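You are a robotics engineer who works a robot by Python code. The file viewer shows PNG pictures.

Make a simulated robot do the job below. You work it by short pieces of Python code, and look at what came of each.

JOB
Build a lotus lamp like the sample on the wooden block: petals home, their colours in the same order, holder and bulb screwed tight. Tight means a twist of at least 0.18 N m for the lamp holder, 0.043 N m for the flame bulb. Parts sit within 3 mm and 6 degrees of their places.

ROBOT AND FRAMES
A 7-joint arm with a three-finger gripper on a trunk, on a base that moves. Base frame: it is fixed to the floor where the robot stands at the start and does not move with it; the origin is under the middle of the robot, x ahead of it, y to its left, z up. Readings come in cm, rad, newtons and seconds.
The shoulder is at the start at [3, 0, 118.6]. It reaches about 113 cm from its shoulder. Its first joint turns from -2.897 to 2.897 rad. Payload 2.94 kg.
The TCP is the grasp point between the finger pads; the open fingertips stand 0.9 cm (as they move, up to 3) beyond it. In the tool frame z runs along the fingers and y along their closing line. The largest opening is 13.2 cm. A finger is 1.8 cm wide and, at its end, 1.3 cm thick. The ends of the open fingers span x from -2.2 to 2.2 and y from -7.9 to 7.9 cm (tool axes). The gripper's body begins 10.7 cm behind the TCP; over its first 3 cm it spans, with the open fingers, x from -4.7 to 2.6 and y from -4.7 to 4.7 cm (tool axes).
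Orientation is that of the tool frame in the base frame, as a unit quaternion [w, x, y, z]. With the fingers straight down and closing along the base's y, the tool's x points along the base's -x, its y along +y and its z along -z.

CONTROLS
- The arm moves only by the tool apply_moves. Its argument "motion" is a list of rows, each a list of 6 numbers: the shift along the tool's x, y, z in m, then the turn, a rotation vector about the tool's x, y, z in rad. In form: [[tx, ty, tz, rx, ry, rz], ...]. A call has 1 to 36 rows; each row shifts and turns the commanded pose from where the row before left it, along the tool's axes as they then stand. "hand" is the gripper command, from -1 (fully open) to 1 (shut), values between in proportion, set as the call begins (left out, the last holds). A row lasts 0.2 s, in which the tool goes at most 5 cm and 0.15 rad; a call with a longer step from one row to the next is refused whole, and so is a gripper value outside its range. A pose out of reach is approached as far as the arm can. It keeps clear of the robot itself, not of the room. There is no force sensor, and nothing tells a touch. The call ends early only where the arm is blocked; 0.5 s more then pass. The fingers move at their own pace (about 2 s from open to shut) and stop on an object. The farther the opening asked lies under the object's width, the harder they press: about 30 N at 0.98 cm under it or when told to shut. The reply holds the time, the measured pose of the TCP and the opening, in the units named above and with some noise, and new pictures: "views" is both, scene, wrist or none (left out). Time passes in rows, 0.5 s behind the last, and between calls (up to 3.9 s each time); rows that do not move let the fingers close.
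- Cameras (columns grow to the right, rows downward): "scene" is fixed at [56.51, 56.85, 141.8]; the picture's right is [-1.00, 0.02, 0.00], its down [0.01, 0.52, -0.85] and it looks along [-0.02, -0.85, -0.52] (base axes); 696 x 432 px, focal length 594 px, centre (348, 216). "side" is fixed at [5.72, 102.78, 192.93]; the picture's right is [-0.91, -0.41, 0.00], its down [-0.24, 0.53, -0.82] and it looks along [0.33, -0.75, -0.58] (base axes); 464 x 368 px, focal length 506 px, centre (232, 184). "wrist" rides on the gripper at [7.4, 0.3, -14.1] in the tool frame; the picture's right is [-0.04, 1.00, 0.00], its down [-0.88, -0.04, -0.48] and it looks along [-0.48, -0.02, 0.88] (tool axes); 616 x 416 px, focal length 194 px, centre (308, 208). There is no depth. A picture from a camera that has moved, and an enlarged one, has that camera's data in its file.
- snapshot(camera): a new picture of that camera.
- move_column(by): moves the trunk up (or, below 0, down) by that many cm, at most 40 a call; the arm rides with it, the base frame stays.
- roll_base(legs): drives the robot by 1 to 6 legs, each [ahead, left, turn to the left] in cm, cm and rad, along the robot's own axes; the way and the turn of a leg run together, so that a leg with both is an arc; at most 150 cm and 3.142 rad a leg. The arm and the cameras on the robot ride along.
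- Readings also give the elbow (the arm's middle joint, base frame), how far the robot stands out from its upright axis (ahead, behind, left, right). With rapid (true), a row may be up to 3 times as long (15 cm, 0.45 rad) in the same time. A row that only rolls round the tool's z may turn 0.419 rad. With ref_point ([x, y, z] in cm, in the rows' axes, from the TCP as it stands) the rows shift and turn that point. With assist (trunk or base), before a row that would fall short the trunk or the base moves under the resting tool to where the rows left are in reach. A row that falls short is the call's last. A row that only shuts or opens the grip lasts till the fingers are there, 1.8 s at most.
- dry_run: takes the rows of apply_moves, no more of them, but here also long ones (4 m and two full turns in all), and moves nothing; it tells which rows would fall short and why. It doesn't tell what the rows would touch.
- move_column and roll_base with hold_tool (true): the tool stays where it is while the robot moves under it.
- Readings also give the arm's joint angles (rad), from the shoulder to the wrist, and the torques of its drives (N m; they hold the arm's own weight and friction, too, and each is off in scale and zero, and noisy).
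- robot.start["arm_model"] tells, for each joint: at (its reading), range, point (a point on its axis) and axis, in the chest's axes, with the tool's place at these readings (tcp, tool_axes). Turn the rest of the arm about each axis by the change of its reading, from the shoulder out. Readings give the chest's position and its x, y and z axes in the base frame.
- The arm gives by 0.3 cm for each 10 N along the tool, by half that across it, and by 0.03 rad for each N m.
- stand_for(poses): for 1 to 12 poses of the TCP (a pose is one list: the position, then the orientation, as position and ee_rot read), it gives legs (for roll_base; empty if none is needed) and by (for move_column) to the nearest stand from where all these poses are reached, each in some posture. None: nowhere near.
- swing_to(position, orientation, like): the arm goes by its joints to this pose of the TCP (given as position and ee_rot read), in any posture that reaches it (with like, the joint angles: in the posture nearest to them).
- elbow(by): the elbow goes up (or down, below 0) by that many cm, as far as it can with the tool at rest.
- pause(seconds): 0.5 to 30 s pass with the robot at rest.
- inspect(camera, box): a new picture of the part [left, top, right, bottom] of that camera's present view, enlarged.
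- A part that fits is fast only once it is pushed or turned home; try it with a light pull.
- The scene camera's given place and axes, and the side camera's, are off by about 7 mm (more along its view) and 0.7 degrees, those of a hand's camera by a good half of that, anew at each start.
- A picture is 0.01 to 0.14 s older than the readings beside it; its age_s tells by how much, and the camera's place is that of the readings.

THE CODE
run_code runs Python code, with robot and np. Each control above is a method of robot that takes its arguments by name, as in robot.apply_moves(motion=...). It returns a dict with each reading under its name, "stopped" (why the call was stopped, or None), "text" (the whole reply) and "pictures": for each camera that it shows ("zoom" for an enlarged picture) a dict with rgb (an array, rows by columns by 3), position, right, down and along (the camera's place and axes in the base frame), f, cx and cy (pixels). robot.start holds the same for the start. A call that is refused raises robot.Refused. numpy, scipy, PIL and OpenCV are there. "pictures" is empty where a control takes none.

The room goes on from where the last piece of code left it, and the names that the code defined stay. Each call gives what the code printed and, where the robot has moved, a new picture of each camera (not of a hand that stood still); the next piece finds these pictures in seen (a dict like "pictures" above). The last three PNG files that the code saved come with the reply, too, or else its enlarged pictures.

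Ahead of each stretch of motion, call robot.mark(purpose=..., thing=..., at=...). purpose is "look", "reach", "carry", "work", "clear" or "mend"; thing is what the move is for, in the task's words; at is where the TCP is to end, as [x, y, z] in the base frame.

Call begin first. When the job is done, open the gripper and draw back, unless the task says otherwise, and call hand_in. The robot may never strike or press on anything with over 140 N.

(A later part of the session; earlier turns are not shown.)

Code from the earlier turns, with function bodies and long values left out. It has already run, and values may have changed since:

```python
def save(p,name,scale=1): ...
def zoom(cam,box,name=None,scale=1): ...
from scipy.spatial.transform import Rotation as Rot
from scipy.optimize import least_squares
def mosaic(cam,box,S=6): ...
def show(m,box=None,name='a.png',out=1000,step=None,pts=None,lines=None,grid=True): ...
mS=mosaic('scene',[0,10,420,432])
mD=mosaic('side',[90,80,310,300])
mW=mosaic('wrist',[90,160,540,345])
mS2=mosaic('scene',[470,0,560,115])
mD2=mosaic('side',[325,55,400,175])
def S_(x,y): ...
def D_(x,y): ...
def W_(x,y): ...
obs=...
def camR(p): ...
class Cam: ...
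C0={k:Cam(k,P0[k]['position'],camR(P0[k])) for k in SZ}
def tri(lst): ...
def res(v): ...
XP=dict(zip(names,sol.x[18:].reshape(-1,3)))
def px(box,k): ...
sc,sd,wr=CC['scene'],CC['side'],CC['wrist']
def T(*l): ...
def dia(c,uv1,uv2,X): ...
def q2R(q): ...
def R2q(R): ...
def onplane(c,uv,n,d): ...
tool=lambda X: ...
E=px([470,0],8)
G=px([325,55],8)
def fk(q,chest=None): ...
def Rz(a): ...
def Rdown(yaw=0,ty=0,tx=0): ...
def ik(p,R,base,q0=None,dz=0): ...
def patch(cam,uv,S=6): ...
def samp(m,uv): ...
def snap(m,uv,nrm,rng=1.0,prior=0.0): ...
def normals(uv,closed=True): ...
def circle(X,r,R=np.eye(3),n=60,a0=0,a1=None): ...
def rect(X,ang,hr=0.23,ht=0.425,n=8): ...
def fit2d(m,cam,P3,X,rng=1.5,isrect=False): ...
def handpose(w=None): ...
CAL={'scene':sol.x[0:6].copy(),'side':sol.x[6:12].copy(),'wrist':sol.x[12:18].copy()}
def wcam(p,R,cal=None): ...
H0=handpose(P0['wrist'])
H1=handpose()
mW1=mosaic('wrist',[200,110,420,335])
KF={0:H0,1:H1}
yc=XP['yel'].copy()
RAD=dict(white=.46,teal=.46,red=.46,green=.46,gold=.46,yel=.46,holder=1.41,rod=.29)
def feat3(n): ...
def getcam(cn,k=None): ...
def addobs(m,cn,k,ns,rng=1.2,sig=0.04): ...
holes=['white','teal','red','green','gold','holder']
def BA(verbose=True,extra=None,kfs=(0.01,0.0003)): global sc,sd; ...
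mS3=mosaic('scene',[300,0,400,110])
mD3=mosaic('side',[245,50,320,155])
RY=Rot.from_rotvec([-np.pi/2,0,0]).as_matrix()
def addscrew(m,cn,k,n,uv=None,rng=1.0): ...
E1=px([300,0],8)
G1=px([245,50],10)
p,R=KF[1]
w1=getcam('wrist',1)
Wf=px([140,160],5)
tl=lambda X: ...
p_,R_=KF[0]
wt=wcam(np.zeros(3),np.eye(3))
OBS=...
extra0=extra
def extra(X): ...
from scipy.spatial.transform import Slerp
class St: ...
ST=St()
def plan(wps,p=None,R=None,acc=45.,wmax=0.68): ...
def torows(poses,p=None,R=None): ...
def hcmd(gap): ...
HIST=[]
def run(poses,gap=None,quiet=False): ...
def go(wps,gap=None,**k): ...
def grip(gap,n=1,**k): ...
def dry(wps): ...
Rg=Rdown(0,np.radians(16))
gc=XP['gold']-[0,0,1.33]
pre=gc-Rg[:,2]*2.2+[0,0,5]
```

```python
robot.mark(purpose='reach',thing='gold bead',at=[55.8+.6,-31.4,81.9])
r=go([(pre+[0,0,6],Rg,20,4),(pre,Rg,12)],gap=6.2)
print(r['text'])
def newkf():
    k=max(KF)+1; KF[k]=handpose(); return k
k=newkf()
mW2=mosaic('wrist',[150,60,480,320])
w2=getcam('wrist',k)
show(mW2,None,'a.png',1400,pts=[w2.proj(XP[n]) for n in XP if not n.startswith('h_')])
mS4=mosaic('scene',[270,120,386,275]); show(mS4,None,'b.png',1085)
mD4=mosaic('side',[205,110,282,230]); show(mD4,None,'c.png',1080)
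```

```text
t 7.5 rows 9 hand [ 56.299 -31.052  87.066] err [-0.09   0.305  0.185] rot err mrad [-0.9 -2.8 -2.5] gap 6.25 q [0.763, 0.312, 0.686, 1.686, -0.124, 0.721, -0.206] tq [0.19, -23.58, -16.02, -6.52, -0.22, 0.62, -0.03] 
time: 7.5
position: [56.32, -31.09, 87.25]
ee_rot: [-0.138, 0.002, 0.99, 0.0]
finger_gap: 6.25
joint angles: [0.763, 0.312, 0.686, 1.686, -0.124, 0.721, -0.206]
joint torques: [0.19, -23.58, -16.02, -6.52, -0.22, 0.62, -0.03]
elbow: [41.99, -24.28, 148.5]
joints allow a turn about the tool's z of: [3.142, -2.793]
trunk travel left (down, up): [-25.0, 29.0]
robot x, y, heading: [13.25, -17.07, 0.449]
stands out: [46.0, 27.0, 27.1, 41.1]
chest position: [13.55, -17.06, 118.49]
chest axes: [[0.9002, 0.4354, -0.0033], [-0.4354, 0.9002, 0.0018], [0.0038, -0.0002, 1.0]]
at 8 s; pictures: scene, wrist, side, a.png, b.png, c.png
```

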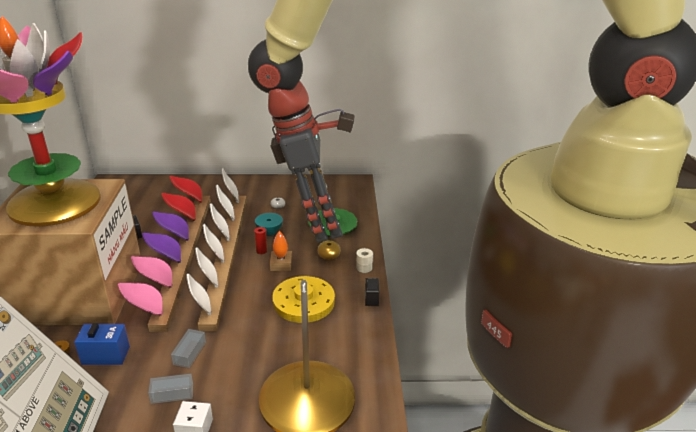

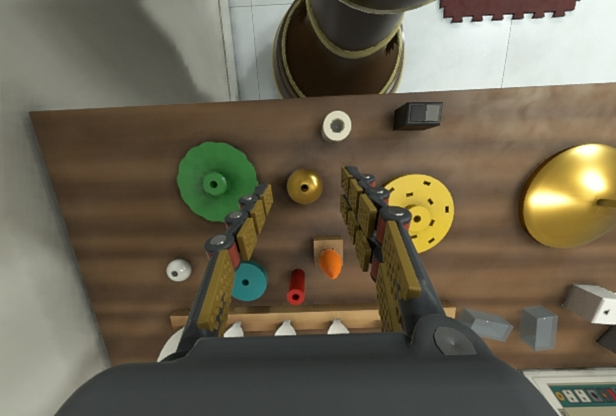

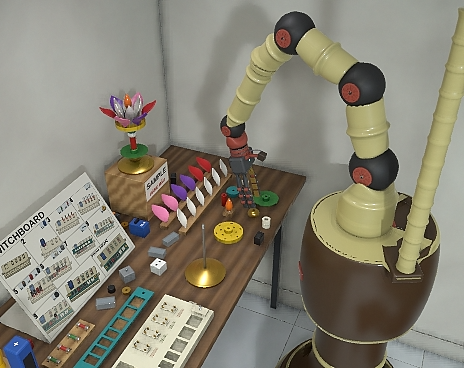

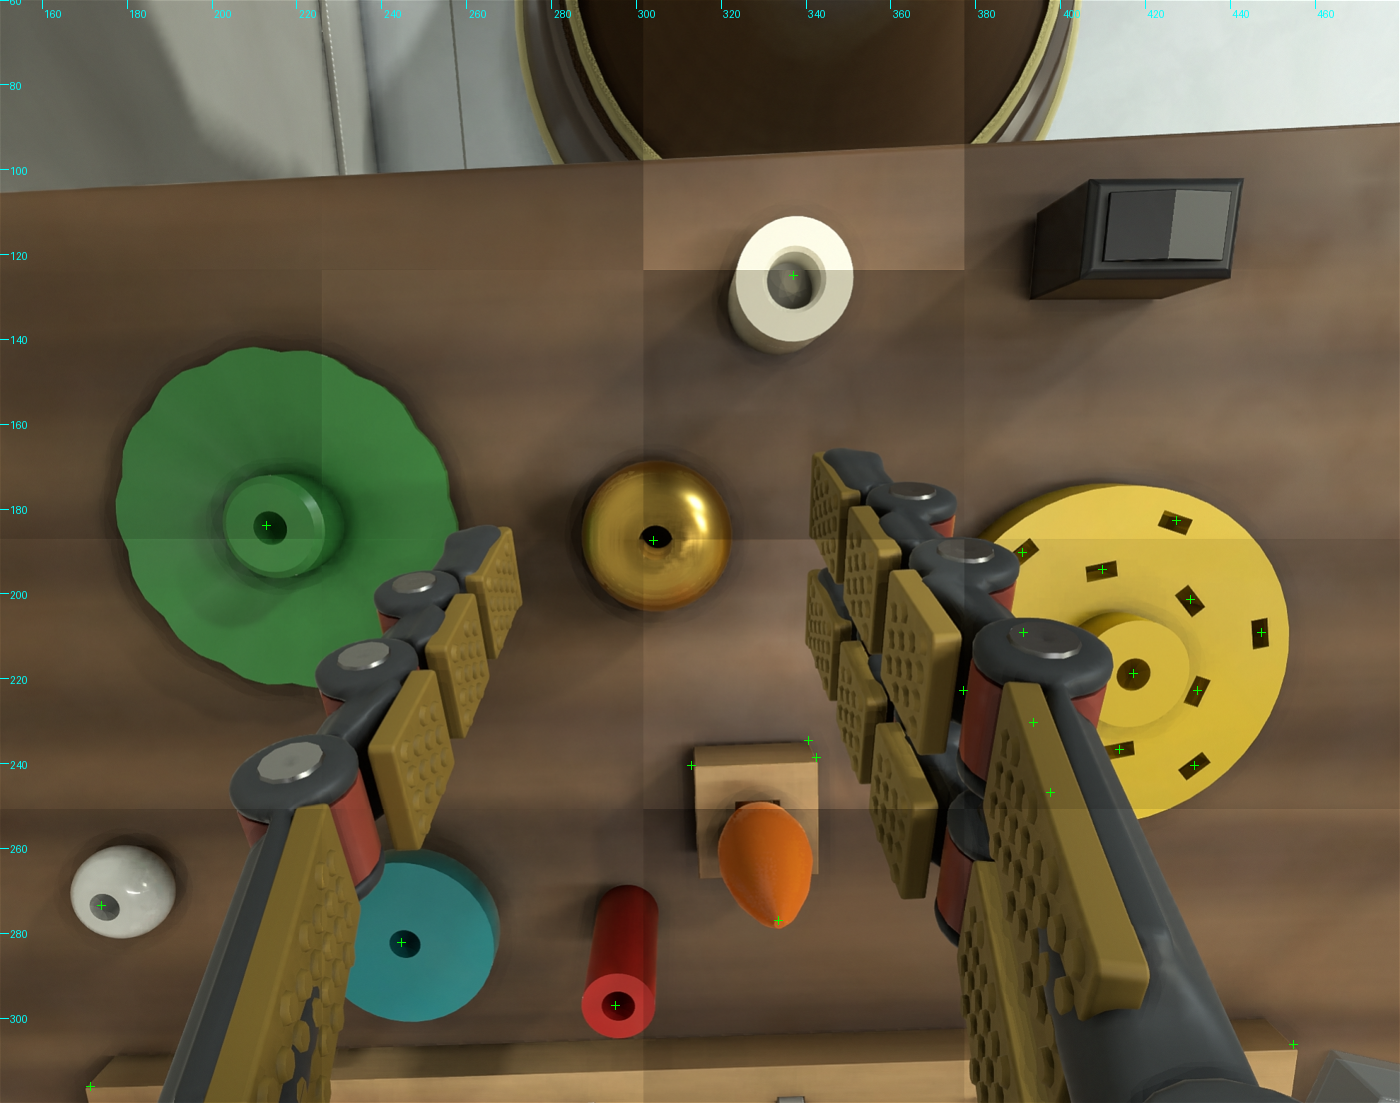

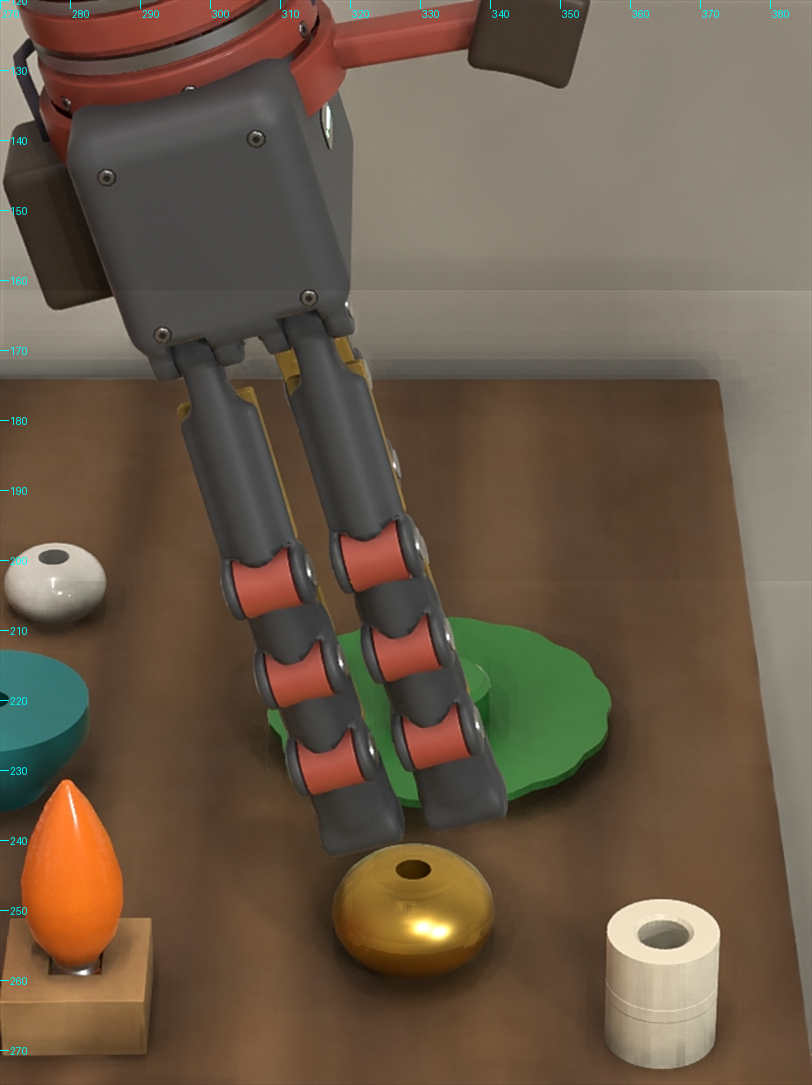

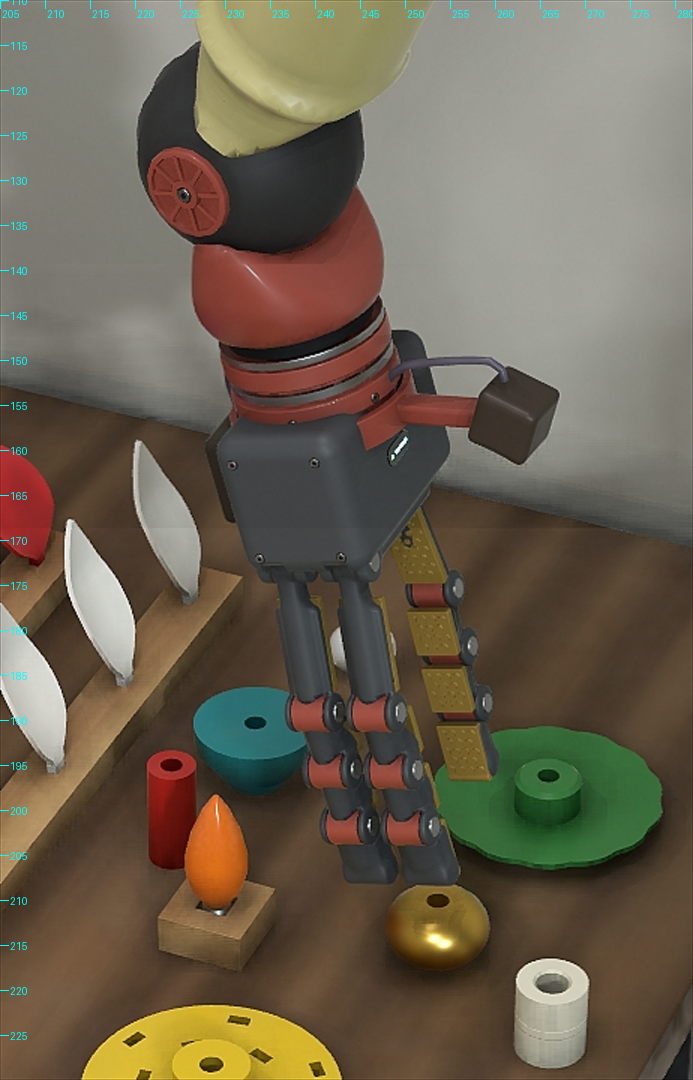

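```python
def addobsP(cn,k,ns,rng=1.5,sig=0.04):
    c=getcam(cn,k)
    for n in ns:
        m=patch(cn,c.proj(XP[n])); addobs1(m,cn,k,n,rng,sig)
    print()
def addobs1(m,cn,k,n,rng,sig):
    c=getcam(cn,k); P3,isr=feat3(n); uv,q,e=fit2d(m,c,P3,XP[n],rng,isr)
    print(n,np.round(uv-c.proj(XP[n]),2),round(q,3),round(e,2),end=' | '); OBS.append((cn,k,n,uv,sig))
addobsP('wrist',2,['white','teal','red','green','gold','holder','yel','o2','o3','o4','i1','i2','i3'],1.8)
E2=px([270,120],7); G2=px([205,110],9)
def addscrew(m,cn,k,n,uv=None,rng=1.0):
    c=getcam(cn); p,R=KF[k]; X=p+R@XP[n]
    if uv is not None:
        d=c.ray(uv); X=c.pos+d*np.linalg.norm(X-c.pos)
    print('pred err',np.round(uv-c.proj(p+R@XP[n]),2) if uv is not None else '',end=' ')
    u,q,e=fit2d(m,c,circle(X,0.185,R@RY,40),X,rng)
    print(cn,k,n,np.round(u-c.proj(X),2),round(q,3),round(e,2),end=' | '); OBS.append((cn,k,n,u,0.08))
for n,p in zip('1234',[(163,335),(309,297.5),(106.5,177),(256,138.5)]): addscrew(mS4,'scene',2,'h_scr'+n,E2(*p),.3)
for n,p in zip('1234',[(259.5,558),(341.5,556.5),(232.5,465),(315,462.5)]): addscrew(mD4,'side',2,'h_scr'+n,G2(*p),.3)
print()
s=BA(extra=extra)
print(np.round(s.x[-18:].reshape(3,6),4))
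p,R=KF[2]; tl=lambda X:(X-p)@R
ct=lambda c:Cam(c.name,(c.pos-p)@R,R.T@c.R)
W2=px([150,60],1400/330); wt=wcam(np.zeros(3),np.eye(3))
print('pins',onplane(wt,W2(414,583),[1,0,0],1.045),onplane(wt,W2(915,490),[1,0,0],2.33))
print('pin',T((wt,W2(414,583)),(ct(sd),G2(486,702))),T((wt,W2(915,490)),(ct(sd),G2(434,826))))
print('thumb tip',onplane(ct(sd),G2(447,778),[0,1,0],-3.1),onplane(ct(sd),G2(487,780),[0,1,0],-3.1))
print('finger tip',onplane(ct(sc),E2(335,856),[0,1,0],3.8),onplane(ct(sc),E2(500,821),[0,1,0],3.8))
```

```text
white [0.66 0.35] 0.01 0.06 | teal [0.62 0.16] 0.009 0.07 | red [ 0.55 -0.  ] 0.008 0.08 | green [0.7  0.51] 0.011 0.07 | gold [0.4  0.46] 0.012 0.09 | holder [0.16 0.83] 0.015 0.21 | yel [-0.21  0.12] 0.01 0.09 | o2 [-0.38  0.32] 0.016 0.06 | o3 [-0.41  0.13] 0.018 0.06 | o4 [-0.22  0.02] 0.013 0.06 | i1 [-0.23  0.29] 0.021 0.05 | i2 [-0.33  0.21] 0.017 0.06 | i3 [-0.22  0.11] 0.013 0.06 | 
pred err [ 0.33 -0.48] scene 2 h_scr1 [-0.09 -0.31] 0.034 0.31 | pred err [ 0.27 -0.51] scene 2 h_scr2 [-0.05 -0.27] 0.037 0.3 | pred err [ 0.37 -0.47] scene 2 h_scr3 [0.09 0.17] 0.049 -0.02 | pred err [ 0.31 -0.36] scene 2 h_scr4 [0.08 0.14] 0.115 -0.03 | pred err [ 0.18 -0.24] side 2 h_scr1 [ 0.08 -0.17] 0.248 0.32 | pred err [ 0.21 -0.27] side 2 h_scr2 [-0.09 -0.06] 0.022 0.43 | pred err [ 0.28 -0.1 ] side 2 h_scr3 [ 0.05 -0.04] 0.029 0.44 | pred err [ 0.27 -0.11] side 2 h_scr4 [-0.02 -0.07] 0.022 0.45 | 
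cost 53.9762081371353 107
scene [-0.074 -0.462 -0.179 -0.007  0.021 -0.005] [0.096 0.07  0.157 0.001 0.001 0.001]
side [-0.124 -0.674 -0.002 -0.001  0.006  0.01 ] [0.148 0.134 0.196 0.001 0.001 0.001]
wrist [-0.288  0.024  0.145 -0.     0.002  0.006] [0.019 0.052 0.123 0.001 0.001 0.001]
gold [ 55.783 -31.382  80.864] [0.035 0.053 0.107]
green [ 54.952 -41.845  80.147] [0.034 0.058 0.108]
h_pF+ [ 2.31   7.807 -2.589] [0.025 0.052 0.12 ]
h_pF- [-2.333  7.801 -2.576] [0.021 0.054 0.118]
h_pT+ [ 1.048 -7.935 -2.625] [0.023 0.06  0.126]
h_pT- [-1.049 -7.937 -2.628] [0.025 0.063 0.124]
h_qT+ [ 1.044 -8.044 -5.184] [0.027 0.066 0.128]
h_qT- [-1.03  -8.042 -5.187] [0.029 0.069 0.127]
h_scr1 [ -1.694   4.436 -12.612] [0.016 0.052 0.123]
h_scr2 [  1.712   4.44  -12.608] [0.016 0.052 0.122]
h_scr3 [ -1.697   4.423 -16.587] [0.018 0.055 0.125]
h_scr4 [  1.715   4.422 -16.589] [0.018 0.055 0.125]
holder [ 49.594 -27.711  81.473] [0.032 0.051 0.105]
o0 [ 60.666 -22.769  79.68 ] [0.041 0.049 0.107]
red [ 68.127 -33.023  82.869] [0.042 0.055 0.112]
rod [58.989  1.513 98.434] [0.049 0.086 0.13 ]
teal [ 67.149 -39.345  81.052] [0.042 0.058 0.111]
white [ 66.14  -48.751  80.036] [0.042 0.063 0.112]
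yel [ 59.998 -18.621  80.887] [0.041 0.047 0.108]
bad ('scene', 0, 'h_qT-') [-0.217 -0.587]
[[-0.013 -0.013  0.004  0.001 -0.001  0.   ]
 [ 0.012  0.031 -0.02   0.     0.    -0.   ]
 [ 0.    -0.004  0.009 -0.001  0.     0.   ]]
pins [ 1.045 -4.447 -0.67 ] [ 2.33   4.341 -0.637]
pin (array([ 1.015, -4.47 , -0.607]), [[0.01, 0.01], [0.07, 0.01]]) (array([ 2.33 ,  4.341, -0.636]), [[-0.0, -0.0], [-0.01, -0.0]])
thumb tip [-0.867 -3.1    2.104] [ 0.871 -3.1    2.182]
finger tip [-2.151  3.8    2.441] [1.984 3.8   2.572]
at 8 s; pictures: 149_zoom.png, 150_zoom.png, 151_zoom.png
```

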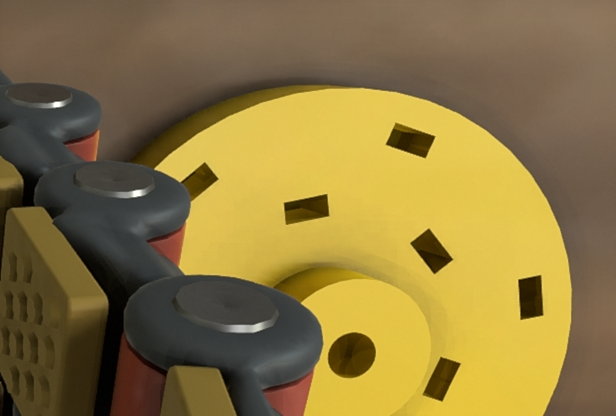

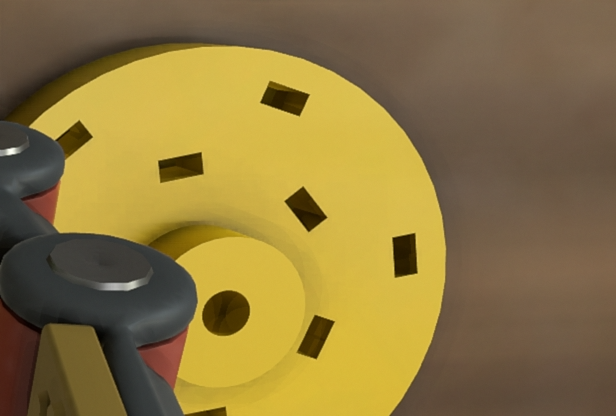

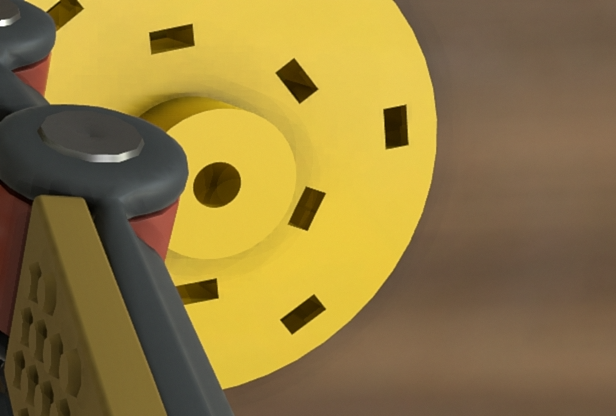

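```python
def fitarc(views,c,z0,r0,half=1.2,rng=1.0,free='zr'):
    """front arcs of a circle round a vertical axis"""
    x=np.array([z0,r0])
    for it in range(3):
        D=[]
        for m,cam,*o in views:
            a=np.arctan2(cam.pos[1]-c[1],cam.pos[0]-c[0])+(o[0] if o else 0)
            f=lambda x,cam=cam,a=a: cam.proj(circle([c[0],c[1],x[0]],x[1],n=50,a0=a-half,a1=a+half))
            uv=f(x); n=normals(uv,False); s,b=snap(m,uv,n,rng if it==0 else .4); D.append((f,uv+s[:,None]*n,n))
        o=least_squares(lambda y:np.concatenate([((f(y)-e)*n).sum(1) for f,e,n in D]+[[(y[1]-r0)*(0 if 'r' in free else 100)]]),x,loss='cauchy',f_scale=.05); x=o.x
    return x,round(float(np.median(np.abs(o.fun))),3)
V=[(mS,sc),(mD,sd)]
print('red bottom',fitarc(V[:1],XP['red'],78.2,1.01,free='z'))
print('holder bottom',fitarc(V[:1],XP['holder'],78.2,1.41,free='z'))
print('yel bottom',fitarc(V,XP['yel'],78.2,5.04)); print('yel top',fitarc(V+[(mW,getcam('wrist',0))],XP['yel'],79.68,5.04,rng=.5))
print('yel hub top',fitarc(V[1:],XP['yel'],80.88,1.52,half=3,rng=.4))
print('green hub bottom',fitarc(V,XP['green'],78.9,1.41,free='z',rng=1.2)); print('green chamfer',fitarc(V,XP['green'],79.95,1.41,free='z',rng=.6))
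print('green rim',fitarc(V+[(mS,sc,np.pi),(mW1,getcam('wrist',1))],XP['green'],78.9,4.75,rng=1))
print('teal top',fitarc(V+[(mS,sc,np.pi)],XP['teal'],81.05,2.63,rng=.6))
def prof(c,zr,cam): return [cam.proj(circle([c[0],c[1],z],r,n=61,a1=2*np.pi)) for z,r in zr]
L=prof(XP['green'],[(78.2,1.41),(78.9,1.41),(80.15,1.2),(78.9,4.8)],sc)+prof(XP['teal'],[(81.05,2.63),(80.3,2.63),(78.2,1.2)],sc)+prof(XP['gold'],[(79.54,2.09),(78.2,1)],sc)+prof(XP['white'],[(79.12,1.5)],sc)
show(mS,[245,190,365,265],'a.png',1440,lines=L)
show(mS,[245,190,365,265],'b.png',1440)
```

```text
red bottom (array([78.278,  1.01 ]), 0.016)
holder bottom (array([78.273,  1.41 ]), 0.014)
yel bottom (array([78.287,  5.004]), 0.026)
yel top (array([79.695,  5.011]), 0.026)
yel hub top (array([80.879,  1.495]), 0.015)
green hub bottom (array([78.609,  1.41 ]), 0.025)
green chamfer (array([79.956,  1.41 ]), 0.013)
green rim (array([79.181,  4.787]), 0.104)
teal top (array([81.054,  2.603]), 0.015)
at 8 s; pictures: a.png, b.png
```

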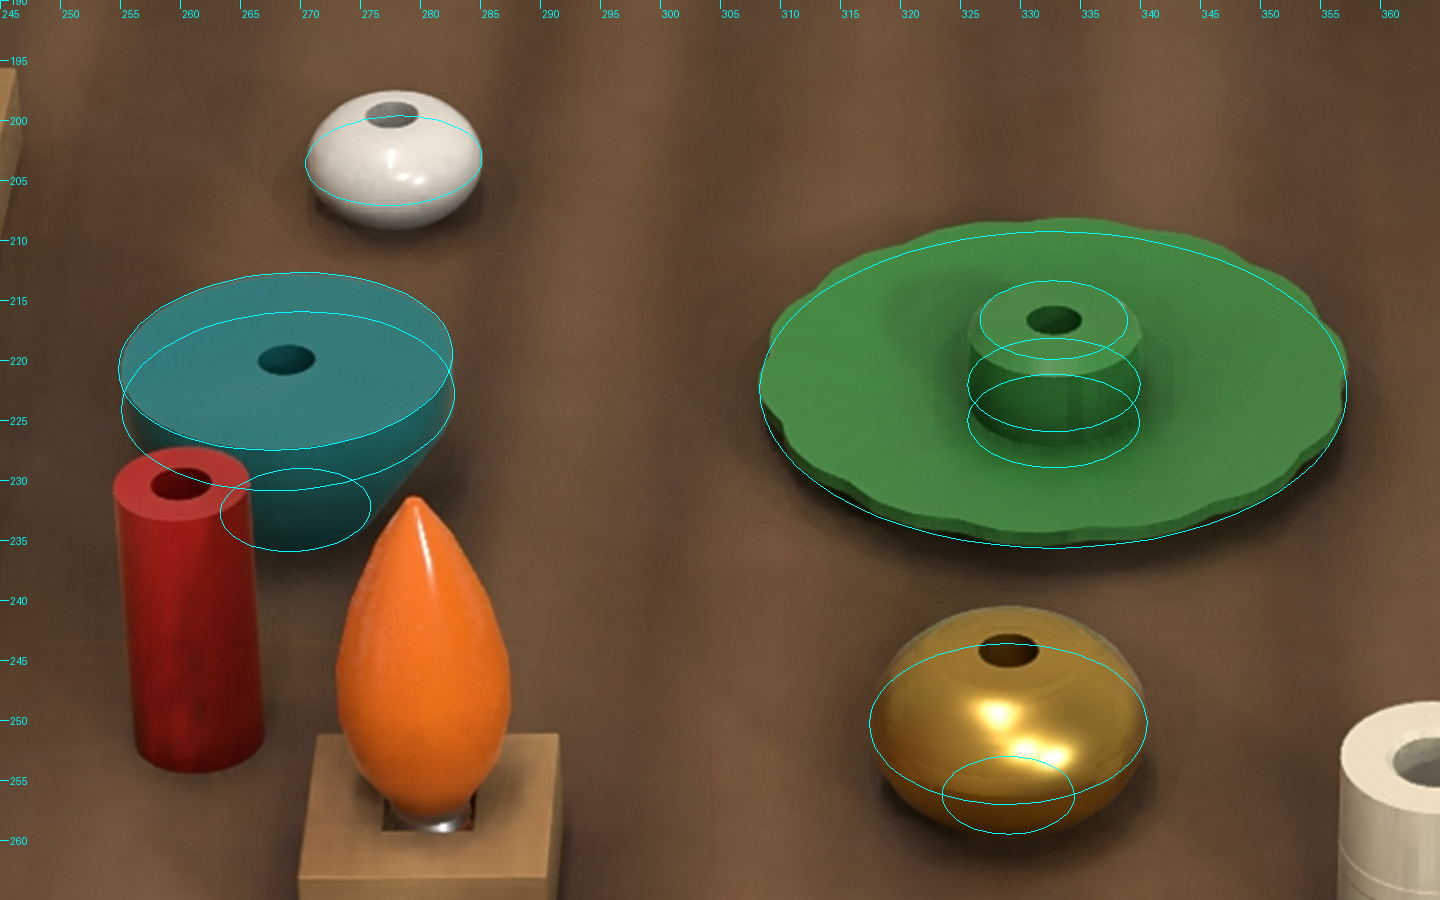

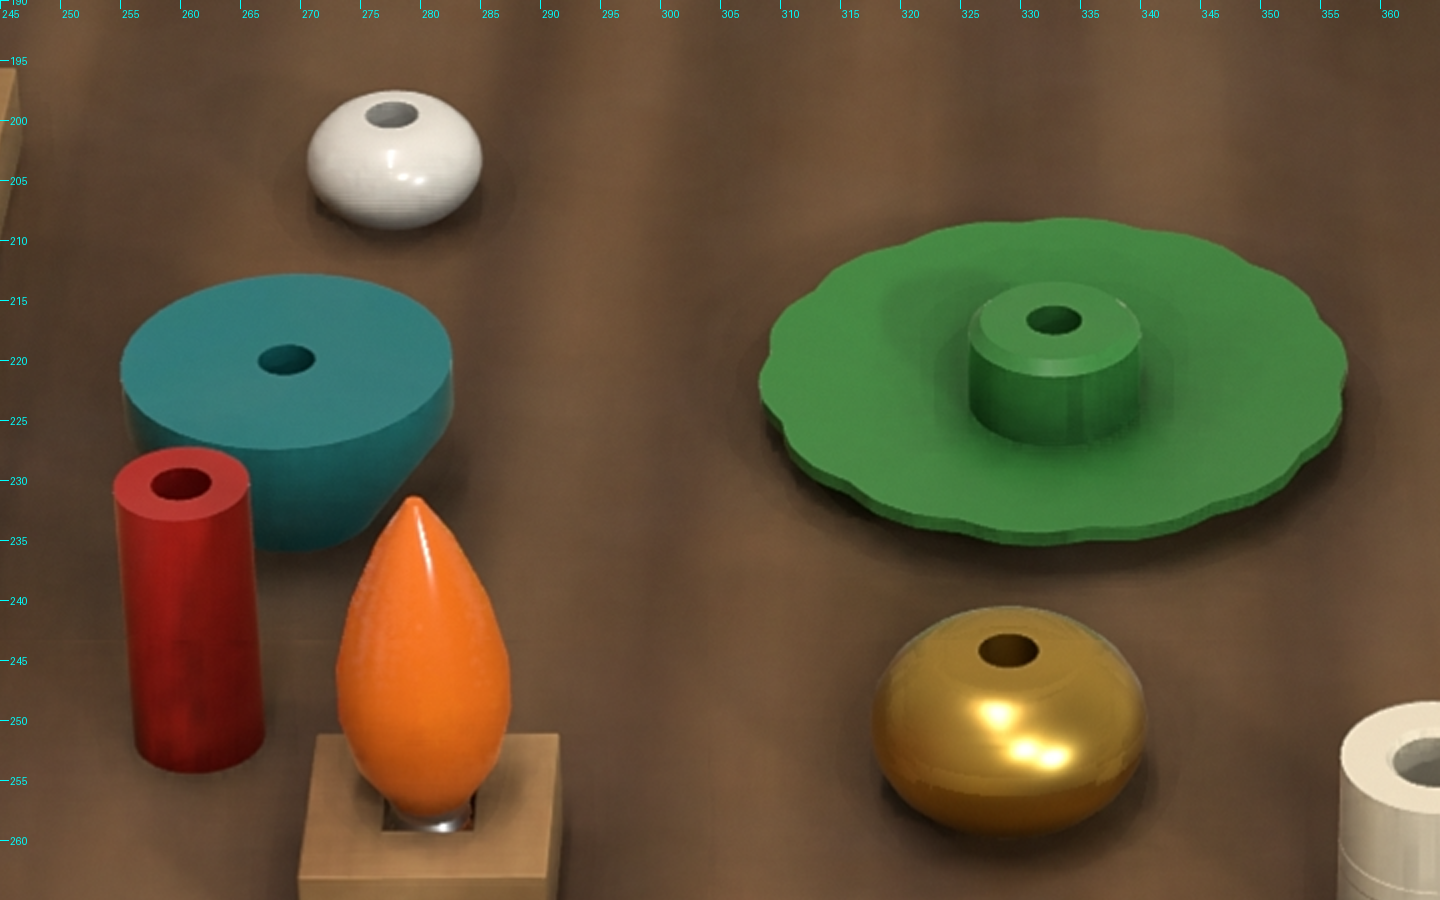

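```python
ZT=78.28
def comp(p,R,ep=None,eR=None):
    ep=ST.ep if ep is None else ep; eR=ST.eR if eR is None else eR
    return np.array(p,float)-ep,Rot.from_rotvec(-eR).as_matrix()@R
gc=np.r_[XP['gold'][:2],ZT+1.3]
pg=gc-Rg@np.array([0,-0.03,2.05])
a,Ra=comp(pg,Rg)
r=go([(a+[0,0,2.5],Ra,10,1.5),(a,Ra,5)])
print(pg,ST.hp-pg)
m=mosaic('scene',[290,205,370,275]); show(m,None,'a.png',960)
m=patch('wrist',[305,190]); show(m,None,'b.png',1000)
m=mosaic('side',[228,185,280,230]); show(m,None,'c.png',900)
```

```text
t 8.9 rows 5 hand [ 56.404 -31.539  81.603] err [-0.034  0.117  0.238] rot err mrad [-0.1 -1.8  3.4] gap 6.25 q [0.77, 0.417, 0.723, 1.625, -0.141, 0.644, -0.199] tq [0.84, -26.11, -15.98, -5.13, -0.12, 0.69, -0.03] 
[ 56.348 -31.352  81.551] [ 0.056 -0.187  0.053]
at 9 s; pictures: scene, wrist, side, a.png, b.png, c.png
```

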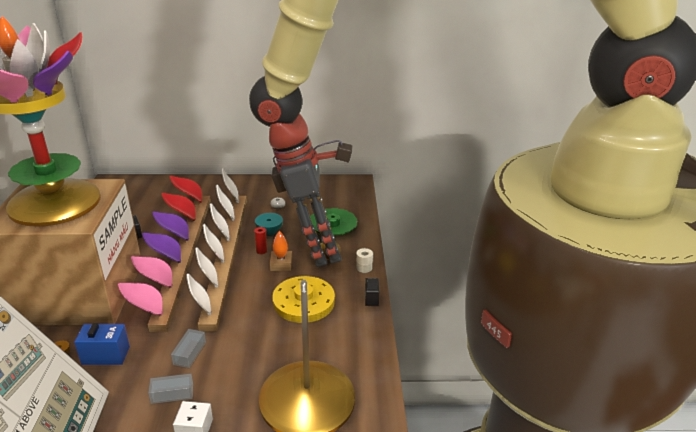

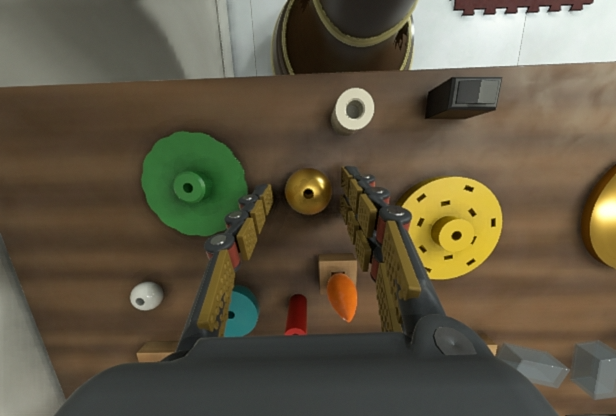

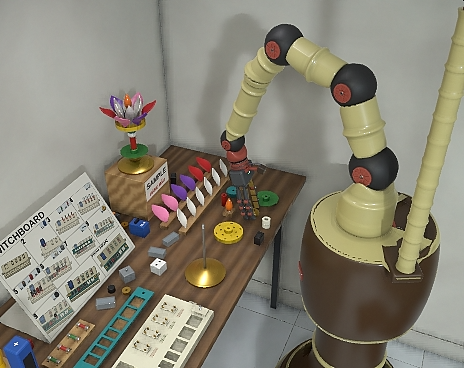

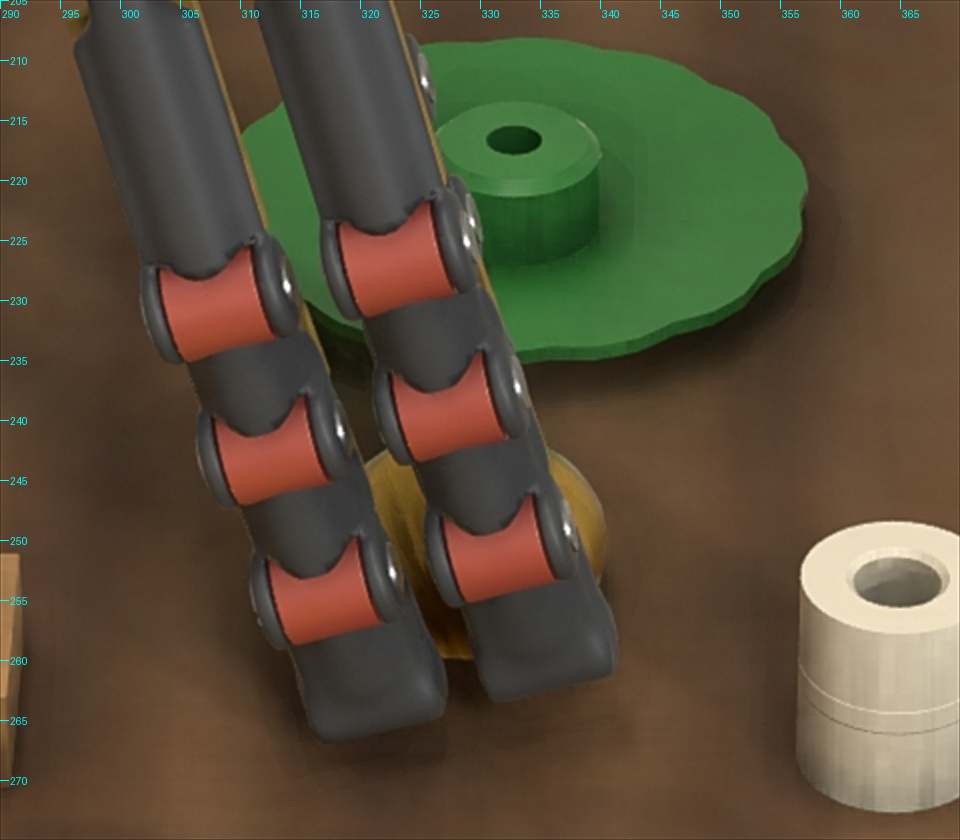

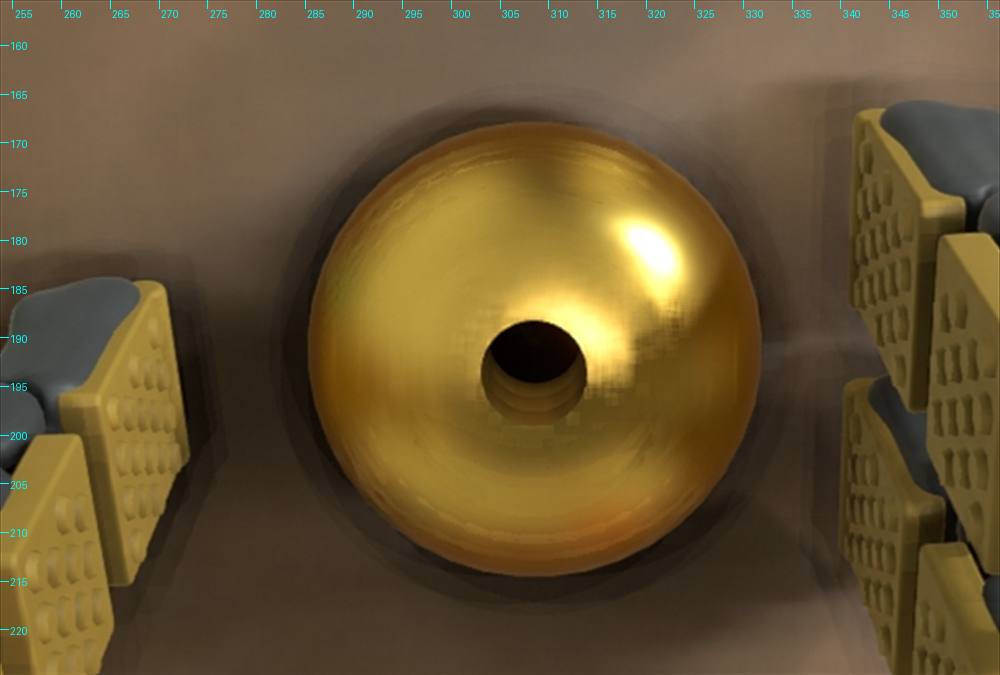

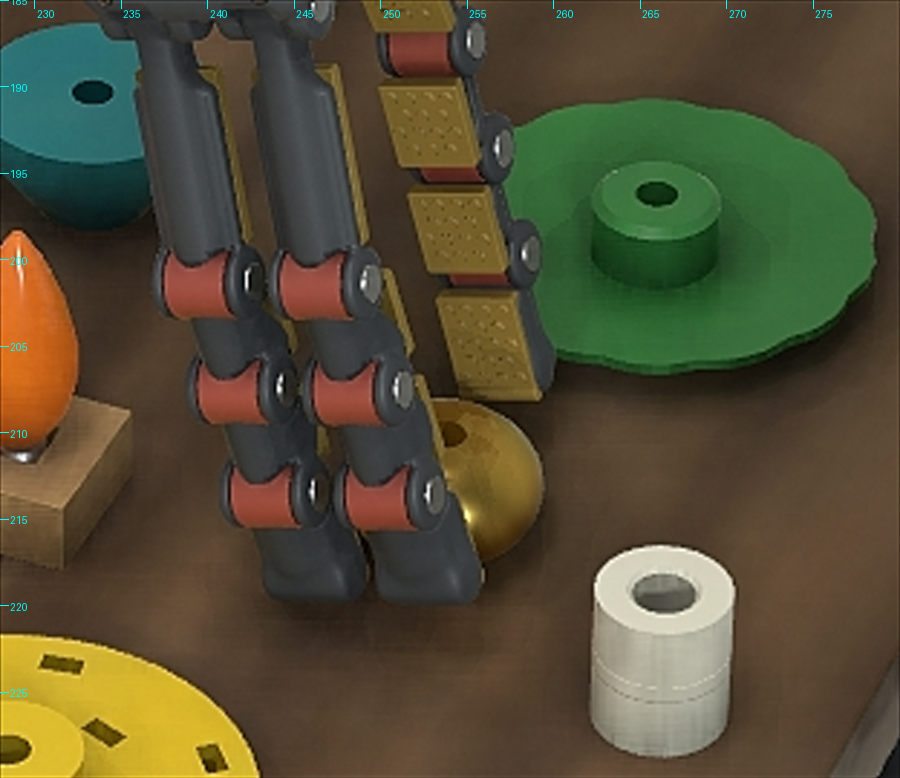

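```python
print(handpose()[0])
r=run([(ST.p+[-0.03,0.12,-0.12],ST.R),(ST.p+[-0.03,0.12,-0.12],ST.R),(ST.p+[-0.03,0.12,-0.12],ST.R),(ST.p+[-0.03,0.12,-0.12],ST.R)],gap=3.3)
m=patch('wrist',[305,190]); show(m,None,'b.png',1000)
hp,hR=handpose(); wc=wcam(hp,hR); X=wc.onz(np.array([306.5,193.5]),ZT+2.6)
uv,q,e=fit2d(m,wc,circle(X,.46),X,3); print(uv,q,e,wc.onz(uv,ZT+2.6),(wc.onz(uv,ZT+2.6)-hp)@hR)
```

```text
[ 56.404 -31.539  81.603]
t 9.7 rows 4 hand [ 56.356 -31.293  81.421] err [-0.052  0.243  0.176] rot err mrad [ 1.1 -1.4  2.2] gap 3.99 q [0.764, 0.419, 0.724, 1.625, -0.141, 0.642, -0.194] tq [-0.75, -25.04, -15.6, -5.21, -0.02, 0.71, -0.07] 
[305.693 195.083] 0.015101816285661351 0.050252094318756525 [ 55.775 -31.388  80.88 ] [ 0.41  -0.093  0.681]
at 10 s; pictures: scene, wrist, side, b.png
```

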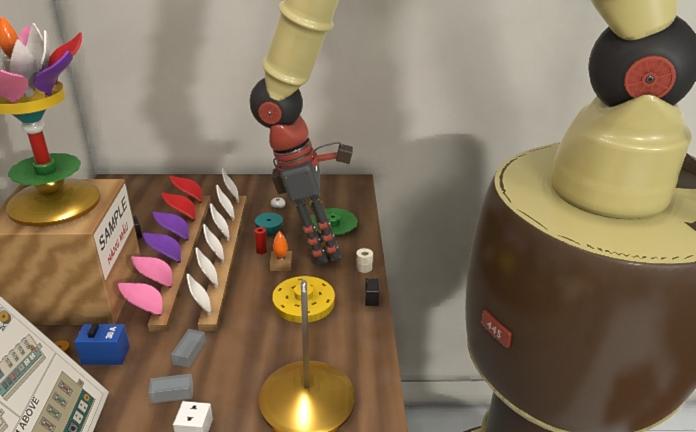

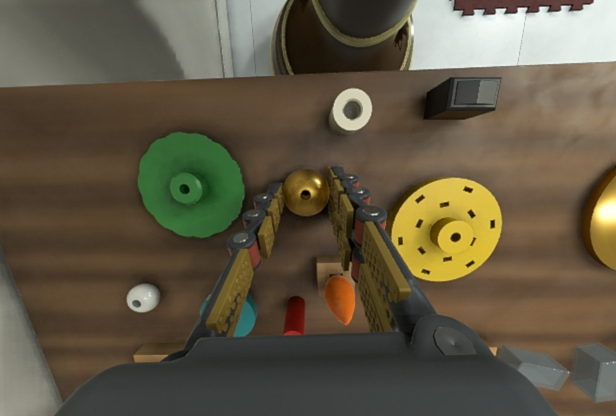

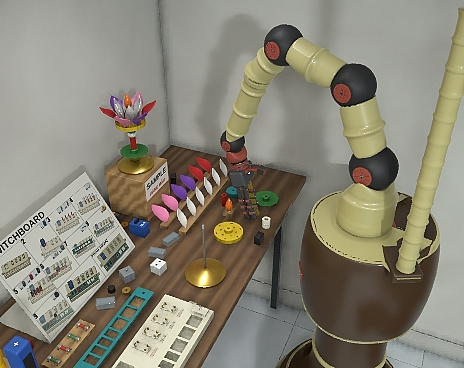

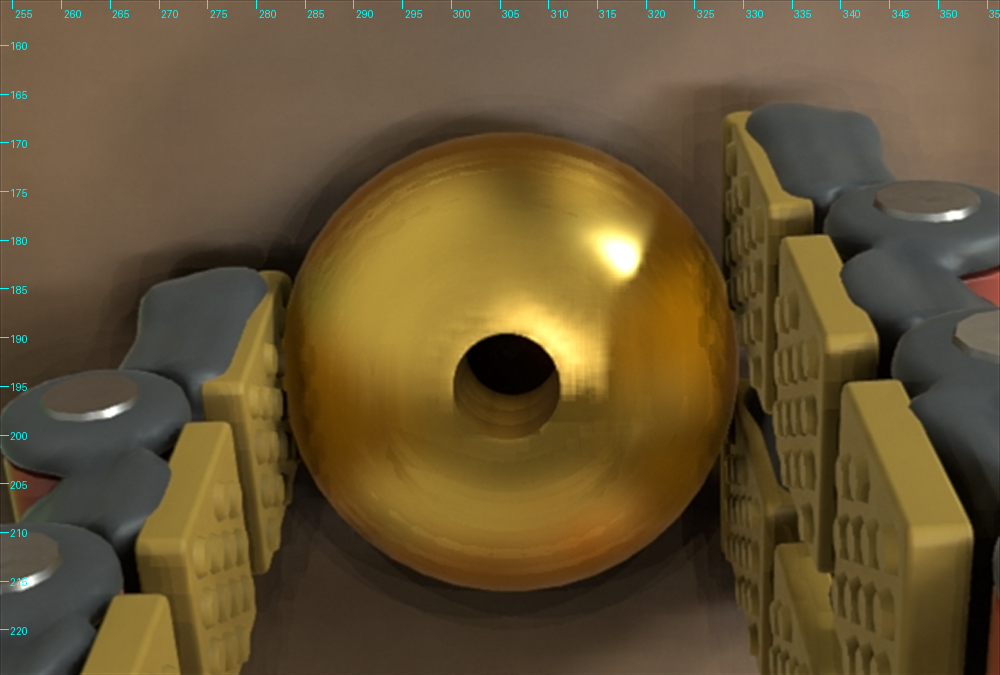

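```python
top_t=(wc.onz(uv,ZT+2.6)-hp)@hR; ax_t=np.array([0,0,1.])@hR   # part top and up-axis in the tool frame
def upright(Rnom,ax_t):
    a=Rnom@ax_t; v=np.cross(a,[0,0,1.]); return Rot.from_rotvec(v).as_matrix()@Rnom
Rt=upright(hR,ax_t)
tgt=XP['rod']+[0,0,2.6+0.7]-Rt@top_t
a,Ra=comp(tgt,Rt)
robot.mark(purpose='carry',thing='gold bead',at=[float(x) for x in (np.r_[XP['rod'][:2],80.7+2.6]-Rt@top_t)])
wp=[(ST.p+[0,0,9],None,18,5),(a+[0,-7,2.5],Ra,24,4),(a+[0,0,1.5],Ra,12,1.2),(a,Ra,5)]
P=plan(wp); print(len(P)); print(np.array([p for p,_ in P]))
r=run(P)
print(tgt,ST.hp-tgt)
k=newkf()
mw=patch('wrist',[305,190]); show(mw,None,'b.png',1000,pts=[getcam('wrist',k).proj(XP['rod'])])
ms=patch('scene',sc.proj(XP['rod']+[0,0,1.5])); show(ms,None,'a.png',1160)
md=patch('side',sd.proj(XP['rod']+[0,0,1.5])); show(md,None,'c.png',1000)
```

```text
15
[[ 56.408 -31.536  82.083]
 [ 56.408 -31.536  84.596]
 [ 56.457 -31.142  88.023]
 [ 56.691 -29.258  91.127]
 [ 57.166 -25.434  93.627]
 [ 57.665 -21.408  95.858]
 [ 58.165 -17.381  98.09 ]
 [ 58.665 -13.355 100.321]
 [ 59.164  -9.333 102.55 ]
 [ 59.481  -6.06  103.862]
 [ 59.593  -3.729 104.158]
 [ 59.623  -1.424 103.997]
 [ 59.623   0.728 103.604]
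 [ 59.623   1.329 102.782]
 [ 59.623   1.364 102.099]]
t 13.8 rows 15 hand [ 59.488   1.48  102.322] err [-0.135  0.116  0.223] rot err mrad [ 1.3 -1.5  2.4] gap 3.99 q [0.127, 0.176, 0.524, 1.665, 0.103, 1.04, 0.253] tq [0.1, -23.77, -17.4, -9.37, 0.31, 0.77, -0.08] 
[ 59.571   1.607 102.275] [-0.083 -0.127  0.047]
at 14 s; pictures: scene, wrist, side, b.png, a.png, c.png
```

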